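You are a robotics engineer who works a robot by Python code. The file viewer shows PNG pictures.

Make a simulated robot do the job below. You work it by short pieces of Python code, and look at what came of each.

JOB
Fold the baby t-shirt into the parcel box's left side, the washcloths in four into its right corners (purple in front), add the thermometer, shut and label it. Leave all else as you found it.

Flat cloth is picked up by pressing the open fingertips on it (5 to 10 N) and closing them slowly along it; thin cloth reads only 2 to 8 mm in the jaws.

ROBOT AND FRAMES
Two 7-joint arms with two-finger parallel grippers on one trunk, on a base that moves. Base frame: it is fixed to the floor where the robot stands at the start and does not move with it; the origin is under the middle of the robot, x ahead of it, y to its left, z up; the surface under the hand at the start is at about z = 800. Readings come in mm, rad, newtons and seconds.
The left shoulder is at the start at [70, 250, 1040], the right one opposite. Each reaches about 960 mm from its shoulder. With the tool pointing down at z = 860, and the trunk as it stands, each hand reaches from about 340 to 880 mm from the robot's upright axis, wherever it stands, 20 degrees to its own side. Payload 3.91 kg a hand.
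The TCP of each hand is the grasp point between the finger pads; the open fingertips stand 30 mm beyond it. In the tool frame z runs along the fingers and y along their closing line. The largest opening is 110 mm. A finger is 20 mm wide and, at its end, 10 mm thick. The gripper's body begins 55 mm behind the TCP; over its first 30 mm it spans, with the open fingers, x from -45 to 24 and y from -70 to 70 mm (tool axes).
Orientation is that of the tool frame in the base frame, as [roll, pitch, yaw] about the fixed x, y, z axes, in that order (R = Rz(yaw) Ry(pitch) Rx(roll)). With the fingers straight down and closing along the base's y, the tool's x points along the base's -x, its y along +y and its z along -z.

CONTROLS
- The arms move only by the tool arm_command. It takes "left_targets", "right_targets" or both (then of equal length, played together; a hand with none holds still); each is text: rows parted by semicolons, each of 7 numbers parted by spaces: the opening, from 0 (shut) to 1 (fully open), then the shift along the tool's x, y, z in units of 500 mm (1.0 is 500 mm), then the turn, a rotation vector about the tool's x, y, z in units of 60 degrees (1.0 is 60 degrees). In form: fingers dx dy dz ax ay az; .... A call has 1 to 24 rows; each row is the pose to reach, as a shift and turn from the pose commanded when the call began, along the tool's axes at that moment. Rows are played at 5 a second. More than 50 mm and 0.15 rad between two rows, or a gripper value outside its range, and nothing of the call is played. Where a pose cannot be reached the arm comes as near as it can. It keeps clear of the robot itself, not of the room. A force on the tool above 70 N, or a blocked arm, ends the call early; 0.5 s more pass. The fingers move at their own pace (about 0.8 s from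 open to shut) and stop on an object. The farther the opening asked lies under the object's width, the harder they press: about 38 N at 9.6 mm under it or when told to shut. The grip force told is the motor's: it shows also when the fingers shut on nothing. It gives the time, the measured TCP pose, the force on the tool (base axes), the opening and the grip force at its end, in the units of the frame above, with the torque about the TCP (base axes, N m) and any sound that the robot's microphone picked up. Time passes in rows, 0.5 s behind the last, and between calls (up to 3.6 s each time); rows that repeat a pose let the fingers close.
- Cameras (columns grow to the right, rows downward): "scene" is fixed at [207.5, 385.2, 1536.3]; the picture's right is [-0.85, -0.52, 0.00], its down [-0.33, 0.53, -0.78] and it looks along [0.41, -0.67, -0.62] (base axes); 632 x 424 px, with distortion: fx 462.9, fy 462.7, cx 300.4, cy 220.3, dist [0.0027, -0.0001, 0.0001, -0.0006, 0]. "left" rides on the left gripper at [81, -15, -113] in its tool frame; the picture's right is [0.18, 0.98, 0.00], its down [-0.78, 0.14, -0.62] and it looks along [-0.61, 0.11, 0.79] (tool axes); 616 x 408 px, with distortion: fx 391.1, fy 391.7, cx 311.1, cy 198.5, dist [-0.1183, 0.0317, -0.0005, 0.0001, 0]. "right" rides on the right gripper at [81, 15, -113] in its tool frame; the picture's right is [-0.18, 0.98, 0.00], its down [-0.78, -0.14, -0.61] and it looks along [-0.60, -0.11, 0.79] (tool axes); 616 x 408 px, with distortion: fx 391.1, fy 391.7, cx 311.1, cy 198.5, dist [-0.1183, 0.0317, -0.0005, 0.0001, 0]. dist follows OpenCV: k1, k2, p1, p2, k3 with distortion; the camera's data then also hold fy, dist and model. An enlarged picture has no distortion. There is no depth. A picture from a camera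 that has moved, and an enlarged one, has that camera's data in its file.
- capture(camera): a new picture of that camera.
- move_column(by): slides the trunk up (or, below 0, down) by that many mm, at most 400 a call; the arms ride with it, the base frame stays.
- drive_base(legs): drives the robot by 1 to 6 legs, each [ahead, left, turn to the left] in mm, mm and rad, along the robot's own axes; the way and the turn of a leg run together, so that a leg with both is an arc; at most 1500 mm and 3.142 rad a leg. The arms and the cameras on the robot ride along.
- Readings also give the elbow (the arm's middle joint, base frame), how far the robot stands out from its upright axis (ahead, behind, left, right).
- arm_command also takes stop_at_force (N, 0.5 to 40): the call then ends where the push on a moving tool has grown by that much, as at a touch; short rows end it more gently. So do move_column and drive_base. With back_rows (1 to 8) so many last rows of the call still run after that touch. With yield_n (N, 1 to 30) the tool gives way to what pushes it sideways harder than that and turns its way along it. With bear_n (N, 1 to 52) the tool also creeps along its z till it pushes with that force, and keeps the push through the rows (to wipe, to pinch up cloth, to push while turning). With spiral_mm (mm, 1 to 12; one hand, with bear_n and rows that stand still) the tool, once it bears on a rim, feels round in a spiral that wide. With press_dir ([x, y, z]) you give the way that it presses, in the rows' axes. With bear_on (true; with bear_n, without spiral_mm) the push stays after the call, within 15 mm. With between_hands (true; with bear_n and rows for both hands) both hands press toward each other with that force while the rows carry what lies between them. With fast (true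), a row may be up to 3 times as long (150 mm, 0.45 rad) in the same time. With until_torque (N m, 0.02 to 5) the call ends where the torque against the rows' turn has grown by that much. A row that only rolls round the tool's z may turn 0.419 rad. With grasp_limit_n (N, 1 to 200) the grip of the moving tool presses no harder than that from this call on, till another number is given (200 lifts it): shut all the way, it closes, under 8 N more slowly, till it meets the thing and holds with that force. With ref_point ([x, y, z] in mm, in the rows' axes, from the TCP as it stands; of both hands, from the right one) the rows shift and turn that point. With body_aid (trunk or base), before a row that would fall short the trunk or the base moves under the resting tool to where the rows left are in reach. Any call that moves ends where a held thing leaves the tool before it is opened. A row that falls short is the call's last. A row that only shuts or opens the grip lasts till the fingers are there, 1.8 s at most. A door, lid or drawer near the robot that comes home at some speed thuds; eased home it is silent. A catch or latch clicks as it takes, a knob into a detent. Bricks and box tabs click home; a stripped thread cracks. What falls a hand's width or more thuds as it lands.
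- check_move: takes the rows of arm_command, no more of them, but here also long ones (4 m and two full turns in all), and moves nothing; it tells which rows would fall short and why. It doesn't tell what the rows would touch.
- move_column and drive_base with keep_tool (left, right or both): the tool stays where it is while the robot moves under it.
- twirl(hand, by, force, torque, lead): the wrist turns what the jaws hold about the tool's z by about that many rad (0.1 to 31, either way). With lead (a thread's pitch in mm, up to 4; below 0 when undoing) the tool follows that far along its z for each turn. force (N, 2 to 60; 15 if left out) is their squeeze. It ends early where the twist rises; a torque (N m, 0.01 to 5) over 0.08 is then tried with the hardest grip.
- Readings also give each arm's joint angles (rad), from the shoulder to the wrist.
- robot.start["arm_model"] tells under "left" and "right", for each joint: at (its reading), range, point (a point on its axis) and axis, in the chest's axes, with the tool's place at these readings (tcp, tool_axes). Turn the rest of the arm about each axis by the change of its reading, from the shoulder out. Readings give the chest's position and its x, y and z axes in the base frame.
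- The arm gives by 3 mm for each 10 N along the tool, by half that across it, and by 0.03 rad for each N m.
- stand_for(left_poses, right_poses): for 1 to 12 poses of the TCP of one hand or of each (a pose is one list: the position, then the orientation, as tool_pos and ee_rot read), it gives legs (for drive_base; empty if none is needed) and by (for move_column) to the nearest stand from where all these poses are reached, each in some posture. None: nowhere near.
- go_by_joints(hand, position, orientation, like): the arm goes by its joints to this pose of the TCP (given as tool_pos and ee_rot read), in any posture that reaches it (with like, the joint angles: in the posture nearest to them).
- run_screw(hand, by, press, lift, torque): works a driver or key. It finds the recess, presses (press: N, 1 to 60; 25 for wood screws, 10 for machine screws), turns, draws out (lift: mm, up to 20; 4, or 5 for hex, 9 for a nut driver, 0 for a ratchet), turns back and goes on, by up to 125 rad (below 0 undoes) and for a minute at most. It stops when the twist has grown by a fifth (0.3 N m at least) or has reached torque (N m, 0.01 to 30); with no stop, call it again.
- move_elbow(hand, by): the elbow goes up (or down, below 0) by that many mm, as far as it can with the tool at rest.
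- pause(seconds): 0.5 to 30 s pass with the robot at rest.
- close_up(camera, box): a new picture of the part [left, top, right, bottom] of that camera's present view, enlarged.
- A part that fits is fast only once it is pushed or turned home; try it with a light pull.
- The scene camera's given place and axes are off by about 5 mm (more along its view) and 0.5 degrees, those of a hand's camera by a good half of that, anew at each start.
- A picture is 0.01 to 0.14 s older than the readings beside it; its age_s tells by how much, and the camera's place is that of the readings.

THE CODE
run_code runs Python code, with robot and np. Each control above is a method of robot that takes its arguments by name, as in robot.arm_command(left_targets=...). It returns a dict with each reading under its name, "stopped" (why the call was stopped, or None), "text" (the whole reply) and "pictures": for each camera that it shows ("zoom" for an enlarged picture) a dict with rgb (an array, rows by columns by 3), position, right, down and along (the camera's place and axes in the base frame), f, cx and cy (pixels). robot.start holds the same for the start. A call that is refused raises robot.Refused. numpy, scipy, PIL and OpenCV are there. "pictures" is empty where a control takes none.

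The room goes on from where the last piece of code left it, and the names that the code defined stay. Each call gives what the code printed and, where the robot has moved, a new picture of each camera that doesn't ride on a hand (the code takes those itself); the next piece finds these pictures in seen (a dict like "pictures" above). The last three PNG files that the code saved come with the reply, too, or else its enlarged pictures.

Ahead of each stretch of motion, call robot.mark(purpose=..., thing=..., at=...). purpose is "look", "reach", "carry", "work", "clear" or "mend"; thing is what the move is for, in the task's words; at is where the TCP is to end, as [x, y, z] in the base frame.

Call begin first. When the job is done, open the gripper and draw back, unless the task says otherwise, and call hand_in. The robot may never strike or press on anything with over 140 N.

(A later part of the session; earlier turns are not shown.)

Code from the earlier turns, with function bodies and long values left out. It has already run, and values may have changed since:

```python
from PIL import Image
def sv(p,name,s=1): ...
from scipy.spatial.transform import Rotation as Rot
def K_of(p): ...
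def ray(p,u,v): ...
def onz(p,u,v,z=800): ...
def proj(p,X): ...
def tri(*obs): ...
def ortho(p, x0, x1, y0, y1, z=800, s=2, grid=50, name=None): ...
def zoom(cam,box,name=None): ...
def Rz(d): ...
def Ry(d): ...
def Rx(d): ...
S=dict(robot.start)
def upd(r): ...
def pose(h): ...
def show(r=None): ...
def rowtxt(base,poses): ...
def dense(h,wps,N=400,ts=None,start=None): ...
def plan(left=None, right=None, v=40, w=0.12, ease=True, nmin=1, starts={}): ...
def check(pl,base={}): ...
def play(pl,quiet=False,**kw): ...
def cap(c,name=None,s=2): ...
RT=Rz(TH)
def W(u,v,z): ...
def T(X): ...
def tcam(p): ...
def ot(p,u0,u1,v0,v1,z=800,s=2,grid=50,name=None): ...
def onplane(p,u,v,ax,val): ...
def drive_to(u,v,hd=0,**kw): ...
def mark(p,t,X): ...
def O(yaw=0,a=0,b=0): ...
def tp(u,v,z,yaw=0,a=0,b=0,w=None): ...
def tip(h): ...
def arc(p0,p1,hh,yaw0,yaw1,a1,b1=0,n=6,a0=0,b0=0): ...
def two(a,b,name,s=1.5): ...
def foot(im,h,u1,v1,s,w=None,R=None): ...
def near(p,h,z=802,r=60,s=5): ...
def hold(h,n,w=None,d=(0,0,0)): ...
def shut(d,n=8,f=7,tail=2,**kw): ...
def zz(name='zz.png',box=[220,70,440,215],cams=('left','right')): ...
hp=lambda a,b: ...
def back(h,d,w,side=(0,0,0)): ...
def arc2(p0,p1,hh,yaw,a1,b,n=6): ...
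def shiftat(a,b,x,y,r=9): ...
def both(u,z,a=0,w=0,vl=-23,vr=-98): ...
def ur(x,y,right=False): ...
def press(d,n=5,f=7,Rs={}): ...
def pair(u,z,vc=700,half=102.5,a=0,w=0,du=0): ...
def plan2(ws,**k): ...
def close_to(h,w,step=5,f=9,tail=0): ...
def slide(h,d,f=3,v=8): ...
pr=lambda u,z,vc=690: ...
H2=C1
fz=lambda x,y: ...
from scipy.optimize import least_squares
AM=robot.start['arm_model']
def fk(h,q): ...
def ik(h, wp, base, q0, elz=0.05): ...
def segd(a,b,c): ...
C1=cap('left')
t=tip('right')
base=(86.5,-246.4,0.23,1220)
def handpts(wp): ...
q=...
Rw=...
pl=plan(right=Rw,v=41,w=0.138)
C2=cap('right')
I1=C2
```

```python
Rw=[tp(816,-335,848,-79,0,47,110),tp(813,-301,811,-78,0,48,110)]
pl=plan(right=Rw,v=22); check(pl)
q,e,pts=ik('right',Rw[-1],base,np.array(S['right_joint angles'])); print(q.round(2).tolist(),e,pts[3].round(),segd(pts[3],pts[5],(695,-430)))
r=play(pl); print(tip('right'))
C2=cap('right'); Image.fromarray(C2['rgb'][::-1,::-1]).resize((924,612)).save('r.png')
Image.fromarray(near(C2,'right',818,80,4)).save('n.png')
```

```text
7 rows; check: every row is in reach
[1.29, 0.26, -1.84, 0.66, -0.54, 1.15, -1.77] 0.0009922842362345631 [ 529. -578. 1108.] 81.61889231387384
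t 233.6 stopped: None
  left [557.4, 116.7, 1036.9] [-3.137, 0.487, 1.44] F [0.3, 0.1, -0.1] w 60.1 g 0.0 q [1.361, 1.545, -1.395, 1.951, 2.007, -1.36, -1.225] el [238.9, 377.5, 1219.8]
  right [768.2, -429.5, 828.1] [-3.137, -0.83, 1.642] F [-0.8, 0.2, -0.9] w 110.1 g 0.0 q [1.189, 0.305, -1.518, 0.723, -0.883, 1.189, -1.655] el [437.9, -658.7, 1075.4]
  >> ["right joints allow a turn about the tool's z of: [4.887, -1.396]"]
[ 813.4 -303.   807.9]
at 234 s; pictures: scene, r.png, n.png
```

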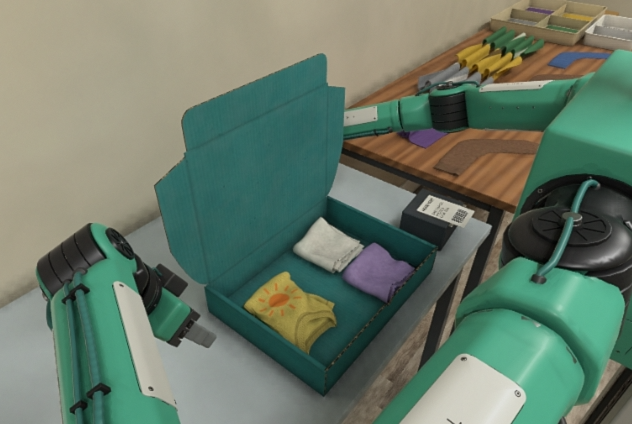

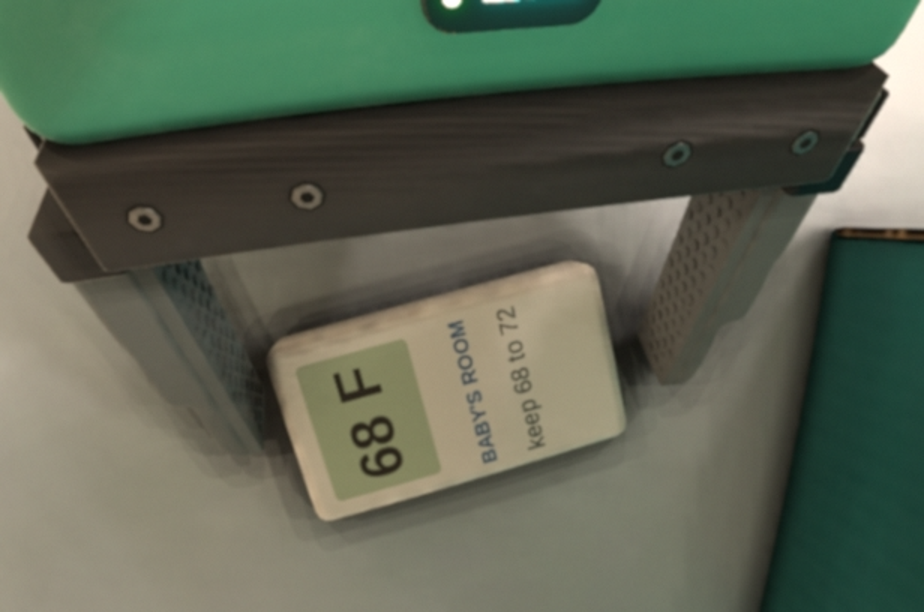

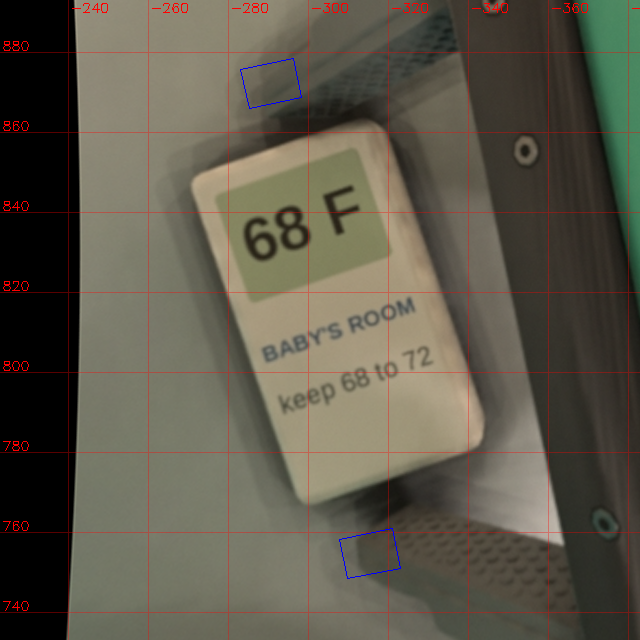

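```python
p,R=pose('right'); p=p+RT@np.array([1.5,0,2])
r=play({'right':[(p,R,0.9),(p,R,0.7),(p,R,0),(p,R,0),(p,R,0)]},grasp_limit_n=18)
print(tip('right'))
C2=cap('right'); Image.fromarray(C2['rgb'][::-1,::-1]).resize((924,612)).save('r.png')
```

```text
t 235.8 stopped: None
  left [557.4, 116.8, 1036.8] [-3.137, 0.487, 1.44] F [-0.2, -0.3, -0.3] w 60.1 g 0.0 q [1.361, 1.545, -1.395, 1.951, 2.007, -1.36, -1.225] el [238.9, 377.5, 1219.8]
  right [771.0, -430.6, 831.1] [-3.138, -0.83, 1.643] F [0.5, 0.7, 1.1] w 89.1 g 18.0 q [1.194, 0.302, -1.517, 0.716, -0.883, 1.196, -1.656] el [435.0, -656.5, 1079.9]
  >> ["right joints allow a turn about the tool's z of: [4.887, -1.396]"]
[ 816.4 -303.8  810.9]
at 236 s; pictures: scene, r.png
```

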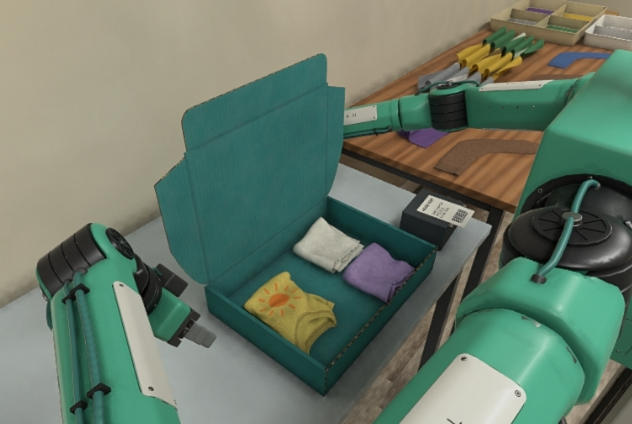

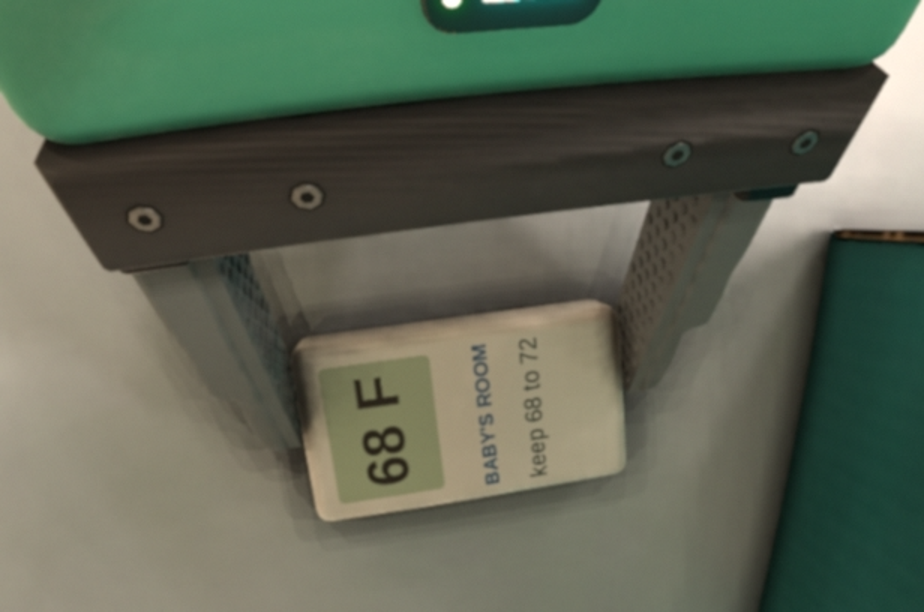

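```python
Rw=[tp(816,-325,845,-79,0,48,0),tp(815,-440,900,-84,0,47,0),tp(765,-515,930,-88,0,46,0),tp(640,-522,955,-90,0,45,0),tp(555,-450,965,-90,0,42,0),tp(545,-260,950,-90,0,39,0),tp(545,-170,880,-90,0,38,0)]
pl=plan(right=Rw,v=42); check(pl)
mark('carry','thermometer',tp(545,-168,818,-90,0,38)[0])
r=play(pl); print(tip('right'))
C1=cap('left');C2=cap('right'); two(C1,C2,'lr.png')
Zs=zoom('scene',[240,200,430,360],'z1.png')
```

```text
21 rows; check: every row is in reach
t 240.4 stopped: None
  left [557.4, 116.7, 1036.9] [-3.137, 0.487, 1.44] F [-0.1, 0.5, 0.1] w 60.1 g 0.0 q [1.361, 1.543, -1.396, 1.95, 2.007, -1.36, -1.225] el [238.3, 374.7, 1217.6]
  right [511.2, -258.3, 903.2] [-3.14, -0.668, 1.438] F [0.2, 0.1, 0.7] w 89.1 g 18.3 q [1.299, 0.508, -1.728, 1.983, -1.869, 0.74, -0.066] el [412.2, -732.3, 1125.2]
  >> ["right joints allow a turn about the tool's z of: [3.84, -4.363]"]
[ 540.7 -170.2  879.6]
at 240 s; pictures: scene, lr.png, z1.png
```

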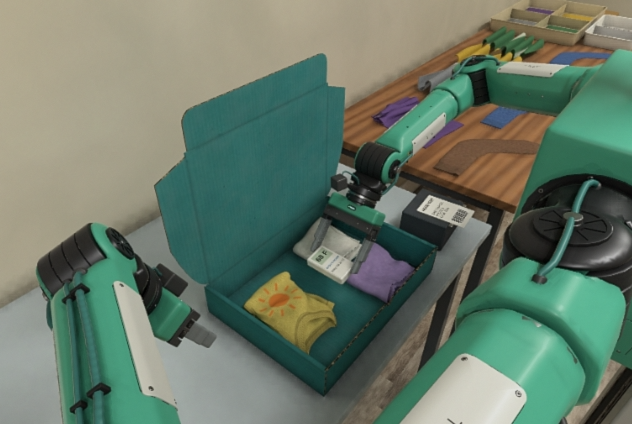

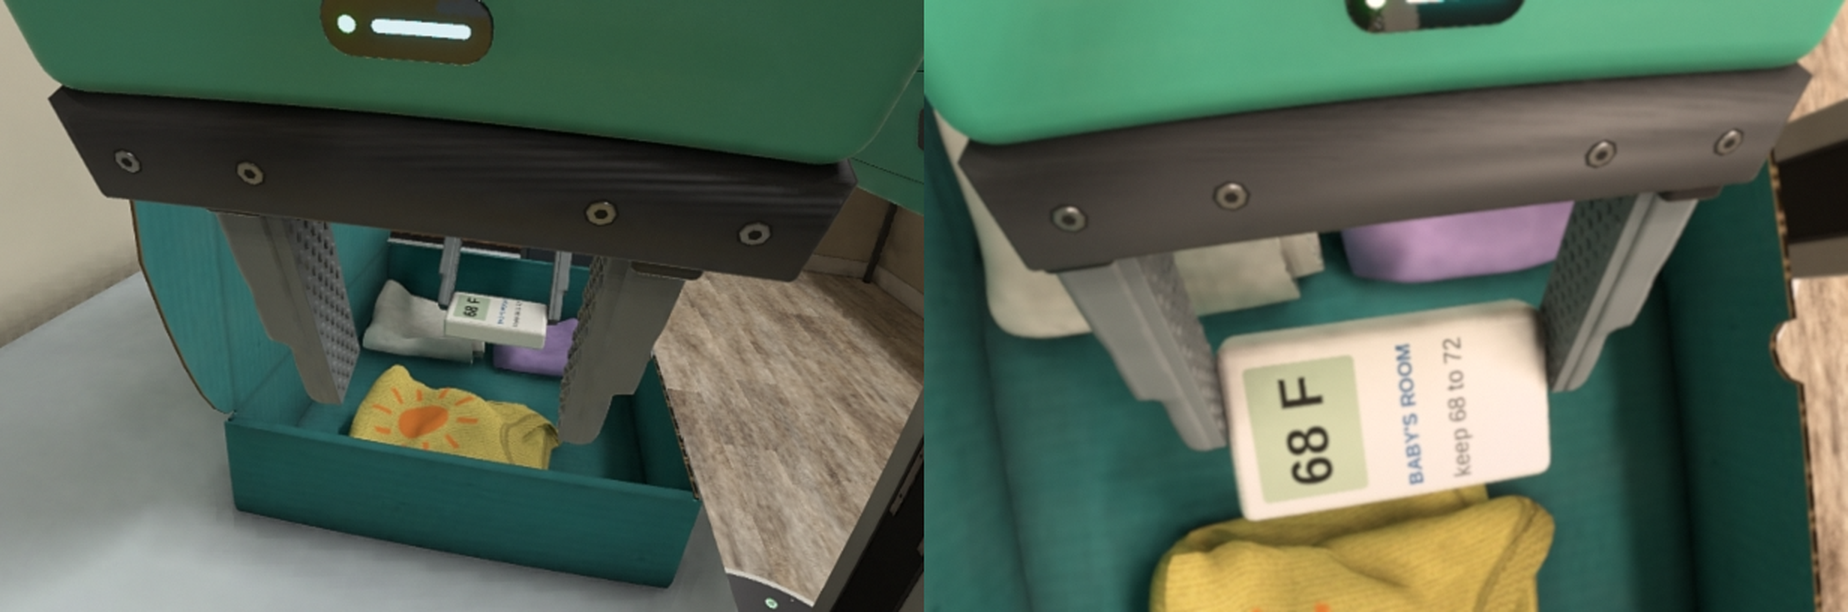

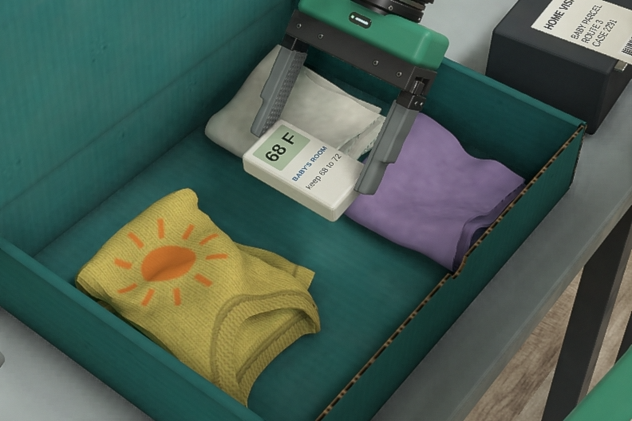

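```python
pl=plan(right=[tp(545,-170,826,-90,0,39,0)],v=22); r=play(pl,quiet=True); t=tip('right'); print(t,S['right_wrist_force'])
pl=plan(right=[tp(545,-170,813,-90,0,39,0)],v=3.5,ease=False)
r=play(pl,stop_at_force=2.5); print(tip('right'))
C2=cap('right'); Image.fromarray(C2['rgb'][::-1,::-1]).resize((924,612)).save('r.png')
```

```text
[ 546.4 -170.5  828.4] [0.1, 0.5, -0.7]
t 243.0 stopped: stopped in row 5 (right hand): the force on the tool changed by as much as was asked; the commanded pose now lies on the row's line, as far along as the tool got
  left [557.5, 116.9, 1036.6] [-3.137, 0.487, 1.44] F [0.0, 0.0, 0.4] w 60.1 g 0.1 q [1.361, 1.541, -1.395, 1.95, 2.007, -1.361, -1.225] el [237.8, 373.4, 1216.6]
  right [517.3, -258.9, 841.0] [-3.14, -0.679, 1.439] F [-0.7, 0.1, 0.2] w 89.1 g 17.9 q [1.21, 0.487, -1.777, 1.885, -1.916, 0.651, -0.134] el [403.8, -724.0, 1088.4]
  >> ["right joints allow a turn about the tool's z of: [4.014, -4.189]", "stopped in row 5 (right hand): the force on the tool changed by as much as was asked; the commanded pose now lies on the row's line, as far along as the tool got"]
[ 546.8 -169.8  817.7]
at 243 s; pictures: scene, r.png
```

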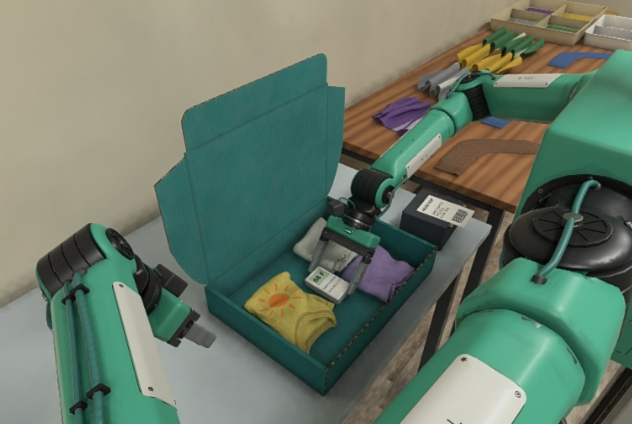

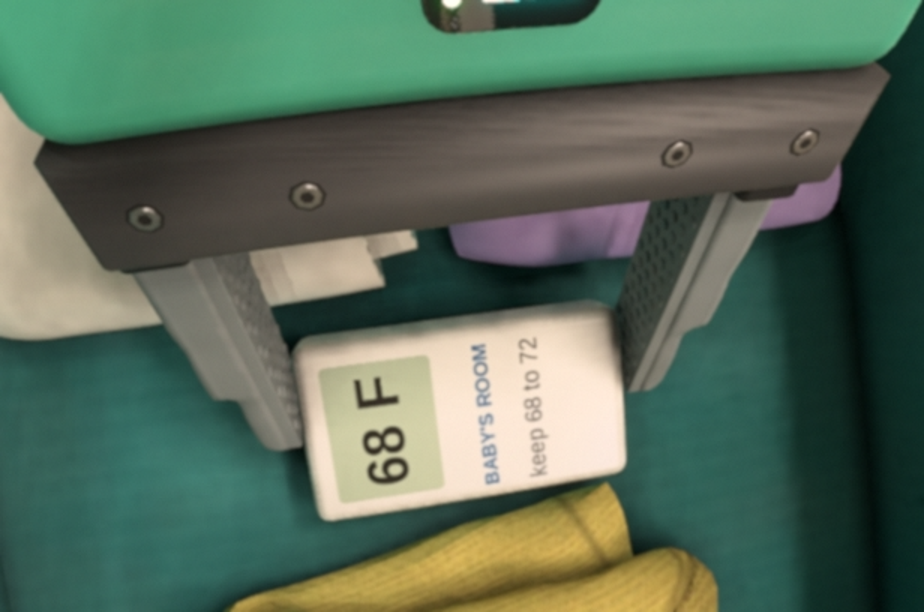

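```python
t=tip('right')
R0=tp(t[0],t[1],t[2]-1,-90,0,39,0); R1=tp(t[0],t[1],t[2]-1,-90,0,39,104)
Rw=[tp(t[0],t[1]-8,t[2]+30,-90,0,38,104),tp(530,-215,940,-90,0,25,70),tp(520,-290,1030,-90,0,12,40)]
p2=plan(right=Rw,v=36,starts={'right':R1})
pl={'right':[R1,R1]+p2['right']}; check(pl)
mark('clear','thermometer',Rw[-1][0])
r=play(pl,grasp_limit_n=200); print(tip('right'))
C1=cap('left');C2=cap('right'); two(C1,C2,'lr.png'); J1,J2=C1,C2
SC8=cap('scene')
Zs=zoom('scene',[200,190,450,400],'z1.png')
Zr=zoom('right',[0,0,330,220]); Image.fromarray((255*(Zr['rgb'][::-1,::-1]/255.)**0.6).astype(np.uint8)).resize((924,616)).save('zz.png')
```

```text
11 rows; check: every row is in reach
t 245.8 stopped: None
  left [557.6, 117.0, 1036.7] [-3.137, 0.487, 1.44] F [0.0, 0.1, -0.3] w 60.1 g 0.1 q [1.36, 1.541, -1.395, 1.948, 2.007, -1.36, -1.225] el [239.8, 374.9, 1217.9]
  right [472.9, -364.5, 1060.6] [3.138, -0.213, 1.44] F [0.6, -0.2, 0.4] w 40.3 g 0.2 q [1.726, 0.614, -1.655, 2.192, -1.47, 1.288, 0.0] el [394.4, -766.2, 1270.2]
  >> ["right joints allow a turn about the tool's z of: [2.967, -2.967]"]
[ 516.8 -292.8 1031.3]
at 246 s; pictures: scene, lr.png, z1.png, zz.png
```

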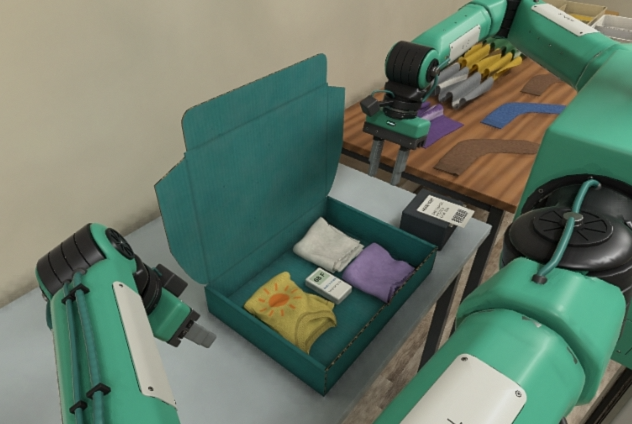

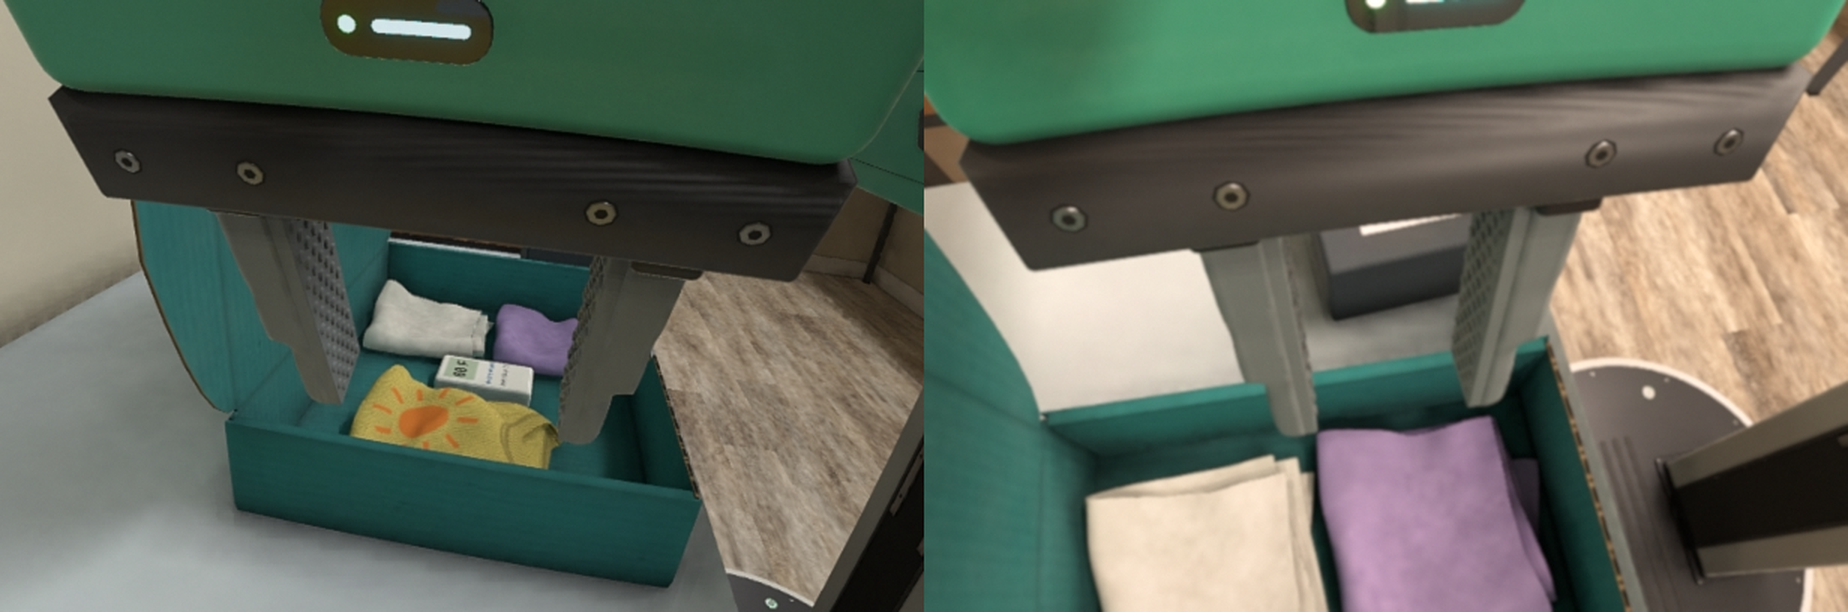

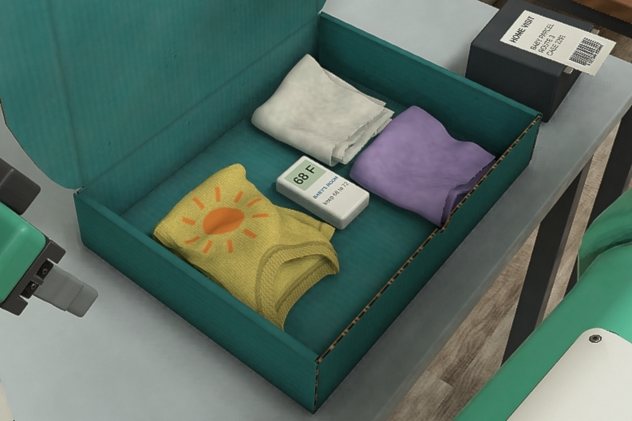

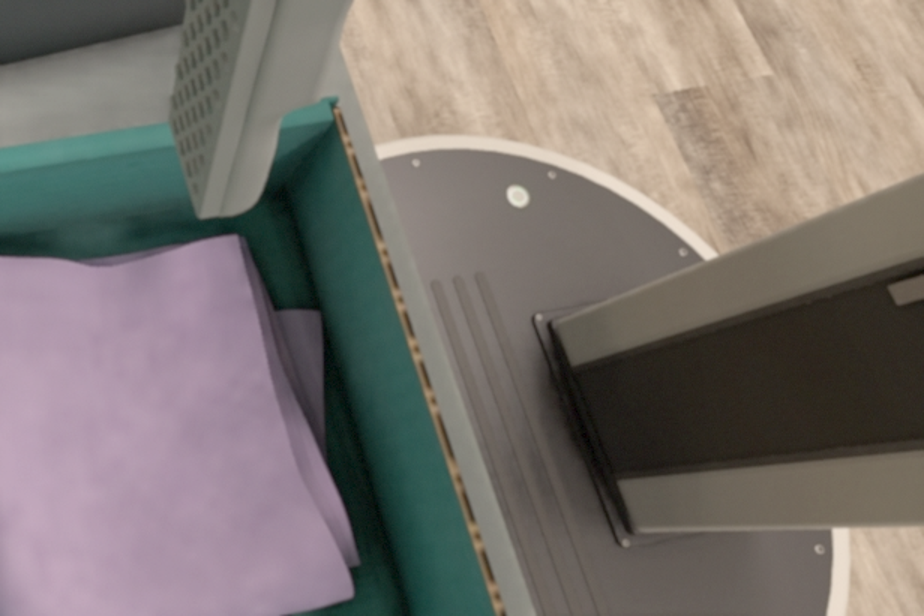

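```python
a=onplane(J1,*ur(236,510),2,800); b=onplane(J1,*ur(672,586),2,800); print('left wall bottom',a,b)
print('left wall top',onplane(J1,*ur(227,423),1,a[1]),onplane(J1,*ur(700,497),1,b[1]))
for z in (873,876): print('right wall top',onplane(J2,*ur(1547,337,True),2,z),onplane(J2,*ur(1045,413,True),2,z))
print('I1 back right bottom',onplane(I1,*ur(703,414),2,800))
ZA=zoom('scene',[140,85,260,205],'z1.png'); ZB=zoom('scene',[280,45,380,125],'z2.png'); ZC=zoom('left',[400,100,560,290]); Image.fromarray(ZC['rgb'][::-1,::-1]).save('z3.png')
```

```text
left wall bottom [694.4  38.9 800. ] [399.7  35.3 800. ]
left wall top [693.7  38.9 872.9] [402.8  35.3 874.9]
right wall top [ 398.2 -361.2  873. ] [ 691.5 -360.4  873. ]
right wall top [ 399.5 -360.   876. ] [ 690.  -359.3  876. ]
I1 back right bottom [ 691.8 -358.5  800. ]
at 246 s; pictures: z1.png, z2.png, z3.png
```

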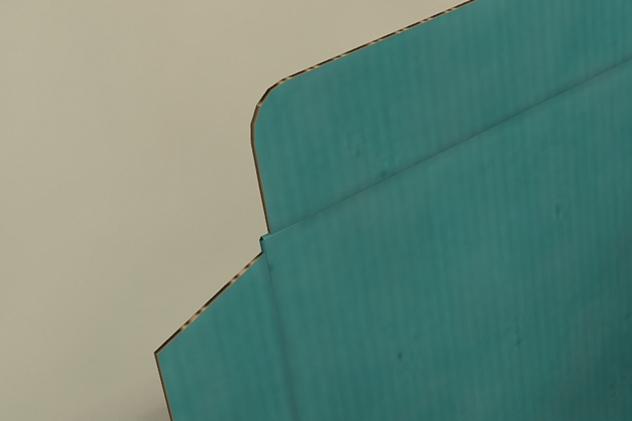

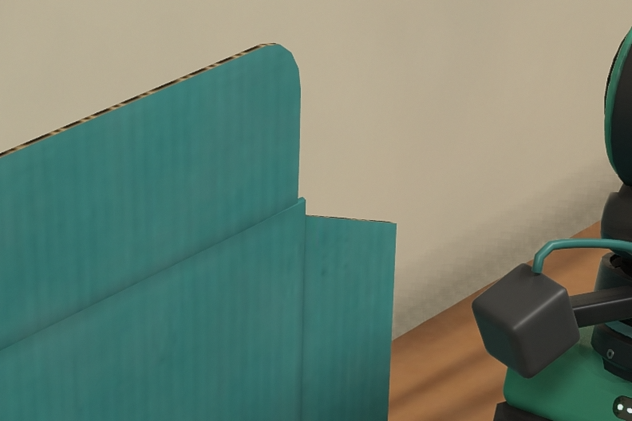

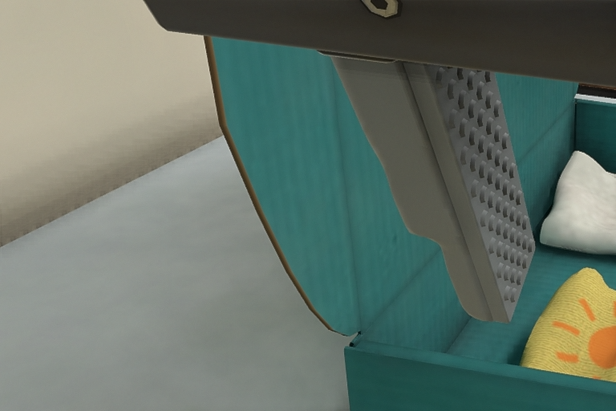

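```python
def adj(p,x):
    q=dict(p); Rr=Rot.from_rotvec(x[3:]).as_matrix(); q['position']=np.array(p['position'])+x[:3]
    for k in('right','down','along'): q[k]=Rr@np.array(p[k])
    return q
ZS8=Zs
cor=[((399.7,35.3,800),(313,412)),((399.7,35.3,874),(317,360)),((694,38.9,874),(74,193)),((694.4,38.9,800),(84,246)),((398.5,-360.5,874),(541,115)),((398.5,-360.5,800),(534,158))]
def f(x):
    q=adj(ZS8,x); return np.r_[np.concatenate([(proj(q,W(*X))[0]-px)/2 for X,px in cor]),x[:3]/6,x[3:]/0.009]
s=least_squares(f,np.zeros(6),x_scale=[5,5,5,.01,.01,.01]); XS=s.x; print(XS[:3],np.degrees(XS[3:]).round(2).tolist(),(s.fun[:12]*2))
sc=lambda p:adj(p,XS)
for uu in (690,695):
  print('u',uu)
  for nm,Z,px in (('L crease top',ZA,(262,237)),('L wing root',ZA,(262,254)),('L wing corner',ZA,(156,353)),('L flap root',ZA,(269,233)),('flap top L',ZA,(285,80)),('R crease top',ZB,(304,198)),('R wing root',ZB,(306,216)),('R wing corner',ZB,(396,223)),('flap top R',ZB,(265,45))):
    print('  ',nm,onplane(sc(Z),*px,0,uu))
# lid lean from the edge-on view
for px in ((625,262),(613,358)): print(onplane(H2,*ur(*px),1,30))
```

```text
[-4.  -6.8 -0.6] [-0.11, -0.04, 0.59] [ 2.3 -1.3  1.4  0.8 -0.2  1.1 -1.1 -1.7  1.3 -2.7 -4.   3.8]
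u 690
   L crease top [ 690.    32.4 1171.5]
   L wing root [ 690.    34.  1163.6]
   L wing corner [ 690.    95.8 1142.9]
   L flap root [ 690.    28.4 1171.8]
   flap top L [ 690.     7.1 1236.8]
   R crease top [ 690.  -336.5 1169.6]
   R wing root [ 690.  -338.3 1161.8]
   R wing corner [ 690.  -401.2 1139. ]
   flap top R [ 690.  -308.9 1235.4]
u 695
   L crease top [ 695.    29.  1168.1]
   L wing root [ 695.    30.5 1160.1]
   L wing corner [ 695.    92.9 1139.2]
   L flap root [ 695.    24.9 1168.4]
   flap top L [ 695.     3.5 1234. ]
   R crease top [ 695.  -343.4 1166.2]
   R wing root [ 695.  -345.2 1158.3]
   R wing corner [ 695.  -408.6 1135.3]
   flap top R [ 695.  -315.5 1232.7]
[ 698.2   30.  1026.3]
[693.2  30.  872.8]
at 246 s; pictures: none, as the robot has not moved
```

```python
HU,HZ=693.0,874.0
CR={'left':23.5,'right':-346.5}; SG={'left':1,'right':-1}
def lidaxes(th):
    t=np.radians(th); return np.array([-np.cos(t),0,np.sin(t)]),np.array([-np.sin(t),0,-np.cos(t)])
def wingpose(h,th,ph,s=245,r=36,lean=20,w=None,back=0,cam=1,off=0):
    a,n=lidaxes(th); vh=np.array([0,SG[h],0.]); p=np.radians(ph)
    wd=vh*np.cos(p)+n*np.sin(p); wn=-vh*np.sin(p)+n*np.cos(p)
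    l=np.radians(lean); z=-(a*np.cos(l)+wd*np.sin(l)); x=cam*(wd*np.cos(l)-a*np.sin(l)); y=np.cross(z,x)
    R=np.stack([x,y,z],1); tp_=np.array([HU,CR[h],HZ])+a*s+wd*r+wn*off-z*back
    return (RT@(tp_-30*z),RT@R,None if w is None else w/110)
for base in ((0,-161,0,1330),(-60,-161,0,1330),(-30,-161,0,1400)):
  print(base)
  for h,cam in (('left',1),('right',-1)):
    q=np.array(S[h+'_joint angles']); out=[]
    for th,ph,bk in ((91,0,70),(91,0,0),(91,40,0),(91,80,0),(91,120,0),(75,100,0),(60,100,0),(45,100,0),(30,100,0),(30,100,60)):
        q,e,pts=ik(h,wingpose(h,th,ph,back=bk,cam=cam),base,q); print('  ',h,th,ph,q.round(2).tolist(),round(e,1),pts[5].round())
```

```text
(0, -161, 0, 1330)
   left 91 0 [1.73, 0.71, -1.7, 1.28, 2.0, -1.43, -1.03] 0.0 [ 702.  159. 1391.]
   left 91 0 [1.63, 0.69, -1.69, 1.31, 1.94, -1.33, -1.0] 0.0 [ 701.  135. 1326.]
   left 91 40 [1.64, 0.8, -1.68, 1.61, 1.65, -1.17, -0.07] 0.0 [ 629.  109. 1327.]
   left 91 80 [1.63, 0.73, -1.67, 1.74, 1.36, -1.29, 0.87] 0.0 [ 591.   43. 1327.]
   left 91 120 [1.63, 0.56, -1.66, 1.65, 1.28, -1.54, 1.63] 0.0 [ 605.  -32. 1327.]
   left 75 100 [1.56, 0.78, -1.71, 2.11, 0.88, -1.4, 1.61] 0.0 [ 470.    4. 1282.]
   left 60 100 [1.45, 0.81, -1.85, 2.34, 0.39, -1.5, 1.89] 0.0 [ 372.    4. 1210.]
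   left 45 100 [1.31, 0.74, -2.11, 2.38, -0.16, -1.69, 2.12] 0.0 [ 296.    4. 1116.]
   left 30 100 [1.18, 0.59, -2.36, 2.21, -0.55, -1.92, 2.32] 0.0 [ 247.    4. 1005.]
   left 30 100 [0.97, 0.65, -2.25, 2.31, -0.77, -1.99, 2.12] 0.1 [ 188.    1. 1016.]
   right 91 0 [1.73, 0.72, -1.69, 1.28, -1.14, 1.43, -1.04] 0.0 [ 702. -482. 1391.]
   right 91 0 [1.63, 0.7, -1.69, 1.31, -1.2, 1.33, -1.01] 0.0 [ 701. -458. 1326.]
   right 91 40 [1.64, 0.8, -1.68, 1.61, -1.49, 1.17, -0.08] 0.0 [ 629. -432. 1327.]
   right 91 80 [1.63, 0.74, -1.67, 1.74, -1.78, 1.29, 0.87] 0.0 [ 591. -366. 1328.]
   right 91 120 [1.62, 0.57, -1.66, 1.65, -1.86, 1.53, 1.62] 0.0 [ 605. -291. 1327.]
   right 75 100 [1.56, 0.79, -1.7, 2.11, -2.26, 1.4, 1.6] 0.0 [ 470. -327. 1282.]
   right 60 100 [1.44, 0.82, -1.85, 2.34, -2.76, 1.5, 1.88] 0.0 [ 372. -327. 1210.]
   right 45 100 [1.77, 0.31, -2.55, 2.37, -2.84, 1.71, 2.69] 25.8 [ 304. -299. 1131.]
   right 30 100 [1.53, 0.18, -2.55, 2.23, -2.84, 1.99, 2.82] 65.5 [ 274. -264. 1053.]
   right 30 100 [1.53, 0.18, -2.55, 2.37, -2.84, 1.99, 2.84] 76.4 [ 235. -275. 1082.]
(-60, -161, 0, 1330)
   left 91 0 [1.72, 0.55, -1.71, 0.96, 2.04, -1.48, -1.18] 0.0 [ 702.  159. 1391.]
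   left 91 0 [1.63, 0.54, -1.71, 0.99, 2.0, -1.37, -1.16] 0.0 [ 701.  135. 1326.]
   left 91 40 [1.63, 0.68, -1.69, 1.36, 1.72, -1.18, -0.21] 0.0 [ 629.  109. 1327.]
   left 91 80 [1.63, 0.64, -1.67, 1.52, 1.4, -1.26, 0.74] 0.0 [ 591.   43. 1327.]
   left 91 120 [1.62, 0.47, -1.67, 1.42, 1.3, -1.49, 1.49] 0.0 [ 605.  -32. 1327.]
   left 75 100 [1.56, 0.72, -1.7, 1.92, 0.92, -1.32, 1.5] 0.0 [ 470.    4. 1282.]
   left 60 100 [1.45, 0.78, -1.8, 2.17, 0.43, -1.39, 1.8] 0.0 [ 372.    4. 1210.]
   left 45 100 [1.3, 0.76, -1.99, 2.25, -0.1, -1.53, 2.05] 0.0 [ 296.    4. 1116.]
   left 30 100 [1.15, 0.66, -2.19, 2.12, -0.54, -1.72, 2.25] 0.0 [ 247.    4. 1005.]
   left 30 100 [1.19, 0.58, -2.35, 2.23, -0.54, -1.93, 2.3] 0.0 [ 188.    1. 1016.]
   right 91 0 [1.72, 0.56, -1.71, 0.96, -1.1, 1.48, -1.19] 0.0 [ 702. -482. 1391.]
   right 91 0 [1.62, 0.54, -1.71, 0.99, -1.14, 1.37, -1.17] 0.0 [ 701. -458. 1326.]
   right 91 40 [1.63, 0.68, -1.68, 1.36, -1.42, 1.18, -0.21] 0.0 [ 629. -432. 1327.]
   right 91 80 [1.63, 0.65, -1.67, 1.52, -1.74, 1.26, 0.74] 0.0 [ 591. -366. 1328.]
   right 91 120 [1.62, 0.48, -1.67, 1.42, -1.85, 1.48, 1.48] 0.0 [ 605. -291. 1327.]
   right 75 100 [1.56, 0.73, -1.69, 1.92, -2.22, 1.32, 1.49] 0.0 [ 470. -327. 1282.]
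   right 60 100 [1.44, 0.79, -1.79, 2.18, -2.71, 1.38, 1.79] 0.0 [ 372. -327. 1210.]
   right 45 100 [1.82, 0.35, -2.55, 2.23, -2.84, 1.53, 2.62] 23.7 [ 304. -303. 1131.]
   right 30 100 [1.56, 0.18, -2.55, 2.11, -2.84, 1.92, 2.79] 62.3 [ 262. -258. 1040.]
   right 30 100 [1.55, 0.17, -2.55, 2.25, -2.84, 1.99, 2.82] 61.9 [ 213. -264. 1062.]
(-30, -161, 0, 1400)
   left 91 0 [1.62, 0.65, -1.7, 1.14, 1.97, -1.36, -1.12] 0.0 [ 702.  159. 1391.]
   left 91 0 [1.52, 0.61, -1.7, 1.14, 1.93, -1.26, -1.11] 0.0 [ 701.  135. 1326.]
   left 91 40 [1.52, 0.73, -1.69, 1.47, 1.61, -1.08, -0.14] 0.0 [ 629.  109. 1327.]
   left 91 80 [1.53, 0.68, -1.7, 1.61, 1.29, -1.19, 0.83] 0.0 [ 591.   43. 1327.]
   left 91 120 [1.53, 0.51, -1.7, 1.52, 1.21, -1.43, 1.59] 0.0 [ 605.  -32. 1327.]
   left 75 100 [1.45, 0.73, -1.76, 1.98, 0.76, -1.29, 1.61] 0.0 [ 470.    4. 1282.]
   left 60 100 [1.34, 0.77, -1.9, 2.17, 0.25, -1.39, 1.91] 0.0 [ 372.    4. 1210.]
   left 45 100 [1.2, 0.7, -2.11, 2.17, -0.24, -1.57, 2.17] 0.0 [ 296.    4. 1116.]
   left 30 100 [1.07, 0.56, -2.3, 1.98, -0.59, -1.79, 2.38] 0.0 [ 247.    4. 1005.]
   left 30 100 [1.08, 0.49, -2.44, 2.09, -0.58, -1.99, 2.42] 0.0 [ 188.    1. 1016.]
   right 91 0 [1.62, 0.65, -1.7, 1.14, -1.17, 1.36, -1.13] 0.0 [ 702. -482. 1391.]
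   right 91 0 [1.52, 0.61, -1.7, 1.14, -1.21, 1.26, -1.12] 0.0 [ 701. -458. 1326.]
   right 91 40 [1.52, 0.74, -1.69, 1.47, -1.53, 1.08, -0.15] 0.0 [ 629. -432. 1327.]
   right 91 80 [1.52, 0.69, -1.69, 1.62, -1.85, 1.18, 0.83] 0.0 [ 591. -366. 1328.]
   right 91 120 [1.53, 0.52, -1.7, 1.52, -1.94, 1.42, 1.58] 0.0 [ 605. -291. 1327.]
   right 75 100 [1.45, 0.74, -1.75, 1.98, -2.38, 1.29, 1.6] 0.0 [ 470. -327. 1282.]
   right 60 100 [1.56, 0.69, -2.17, 2.17, -2.84, 1.32, 2.11] 0.3 [ 372. -327. 1211.]
   right 45 100 [1.63, 0.28, -2.55, 2.16, -2.84, 1.63, 2.67] 38.9 [ 310. -286. 1138.]
   right 30 100 [1.38, 0.14, -2.55, 1.98, -2.84, 1.97, 2.83] 76.2 [ 270. -244. 1046.]
   right 30 100 [1.38, 0.15, -2.55, 2.12, -2.84, 1.99, 2.84] 79.4 [ 227. -251. 1072.]
at 246 s; pictures: none, as the robot has not moved
```

```python
print(S.keys())
SC9=cap('scene')
from PIL import Image
Image.fromarray(SC9['rgb']).resize((1264,848)).save('sc9.png')
```

```text
dict_keys(['stopped', 'text', 't', 'left_tool_pos', 'left_ee_rot', 'left_wrist_force', 'left_torque', 'left_width', 'left_grasp_force', 'left_joint angles', 'left_elbow', 'right_tool_pos', 'right_ee_rot', 'right_wrist_force', 'right_torque', 'right_width', 'right_grasp_force', 'right_joint angles', 'right_elbow', 'trunk travel left (down, up)', 'robot x, y, heading', 'stands out', 'chest position', 'chest axes', 'pictures', 'arm_model', "left joints allow a turn about the tool's z of", "right joints allow a turn about the tool's z of", 'left_mean force', 'right_mean force', 'stopped in row 5 (right hand)'])
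at 246 s; pictures: sc9.png
```

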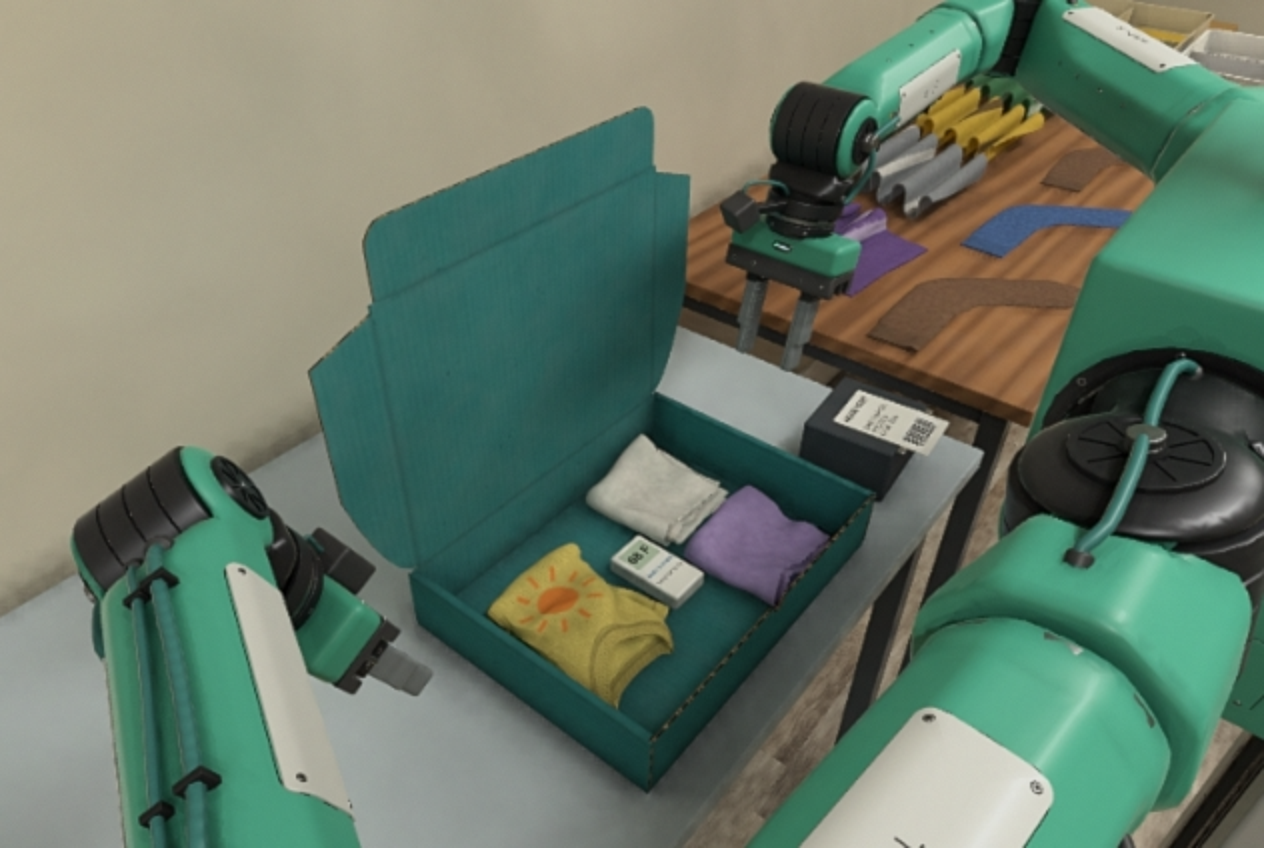

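```python
z1=zoom('scene',[145,40,355,230],'z1.png')
z2=zoom('scene',[260,220,460,410],'z2.png')
z3=zoom('scene',[145,170,305,330],'z3.png')
print(z1['rgb'].shape)
```

```text
(421, 632, 3)
at 246 s; pictures: z1.png, z2.png, z3.png
```

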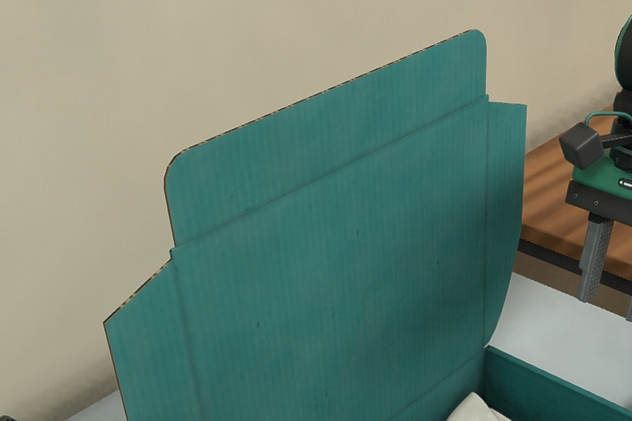

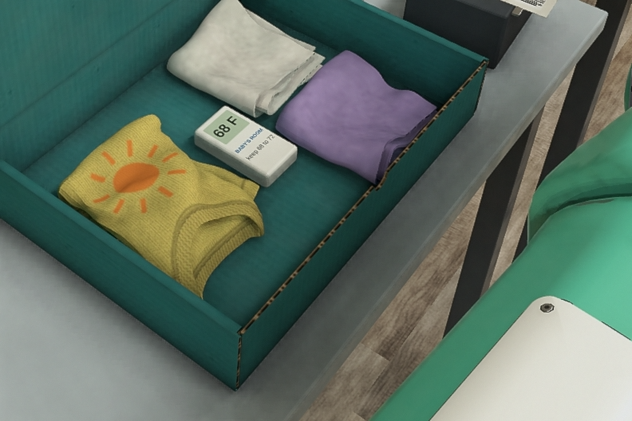

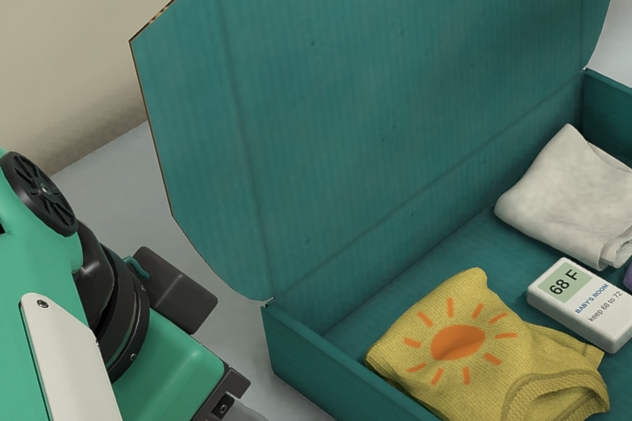

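```python
print(HU,HZ,CR,SG)
for h in ('left','right'):
    print(h,np.round(AM[h]['range'],2).tolist()); print(np.round(AM[h]['point']).tolist(), np.round(AM[h]['axis'],2).tolist(), np.round(AM[h]['at'],2), np.round(AM[h]['tcp']))
print(S['trunk travel left (down, up)'], S['chest position'])
for px in [(271,298),(262,301),(250,299),(237,292),(220,277),(195,247),(172,215),(131,40)]:
    print(px, np.round(onplane(sc(z3),px[0],px[1],0,695),1))
```

```text
693.0 874.0 {'left': 23.5, 'right': -346.5} {'left': 1, 'right': -1}
left [[-1.15, 2.97], [-0.4, 2.57], [-2.57, 2.57], [0.03, 2.51], [-2.86, 2.86], [-2.01, 2.01], [-3.0, 3.0]]
[[66.0, 176.0, 0.0], [66.0, 251.0, 0.0], [179.0, 293.0, 5.0], [447.0, 374.0, 26.0], [474.0, 270.0, 79.0], [491.0, 44.0, 187.0], [491.0, 44.0, 132.0]] [[0.0, -1.0, 0.0], [-0.04, 0.0, 1.0], [-0.94, -0.35, -0.04], [0.19, -0.41, -0.89], [-0.07, 0.9, -0.43], [-1.0, -0.08, -0.01], [-0.01, 0.0, 1.0]] [ 1.6  0.4 -1.1  1.8  1.7 -2.   1.5] [492.  43.  -3.]
right [[-1.15, 2.97], [-0.4, 2.57], [-2.57, 2.57], [0.03, 2.51], [-2.86, 2.86], [-2.01, 2.01], [-3.0, 3.0]]
[[66.0, -173.0, 1.0], [66.0, -249.0, 1.0], [100.0, -364.0, -7.0], [197.0, -627.0, -16.0], [279.0, -558.0, 38.0], [423.0, -382.0, 146.0], [423.0, -382.0, 91.0]] [[0.0, -1.0, 0.0], [-0.23, -0.0, -0.97], [0.28, -0.96, -0.07], [-0.43, -0.19, 0.88], [0.57, 0.7, 0.43], [-0.77, 0.64, -0.01], [0.01, -0.0, -1.0]] [ 1.3  1.3 -0.9  2.1 -1.4  2.  -2.3] [ 424. -382.  -44.]
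[-656.0, 284.0] [57.5, -254.4, 1220.2]
(271, 298) [695.   28.6 875.1]
(262, 301) [695.   36.8 878.5]
(250, 299) [695.   46.6 888.5]
(237, 292) [695.   56.1 903.3]
(220, 277) [695.   67.1 927. ]
(195, 247) [695.   81.1 966.2]
(172, 215) [ 695.    92.3 1003.1]
(131, 40) [ 695.    92.2 1139.5]
at 246 s; pictures: none, as the robot has not moved
```

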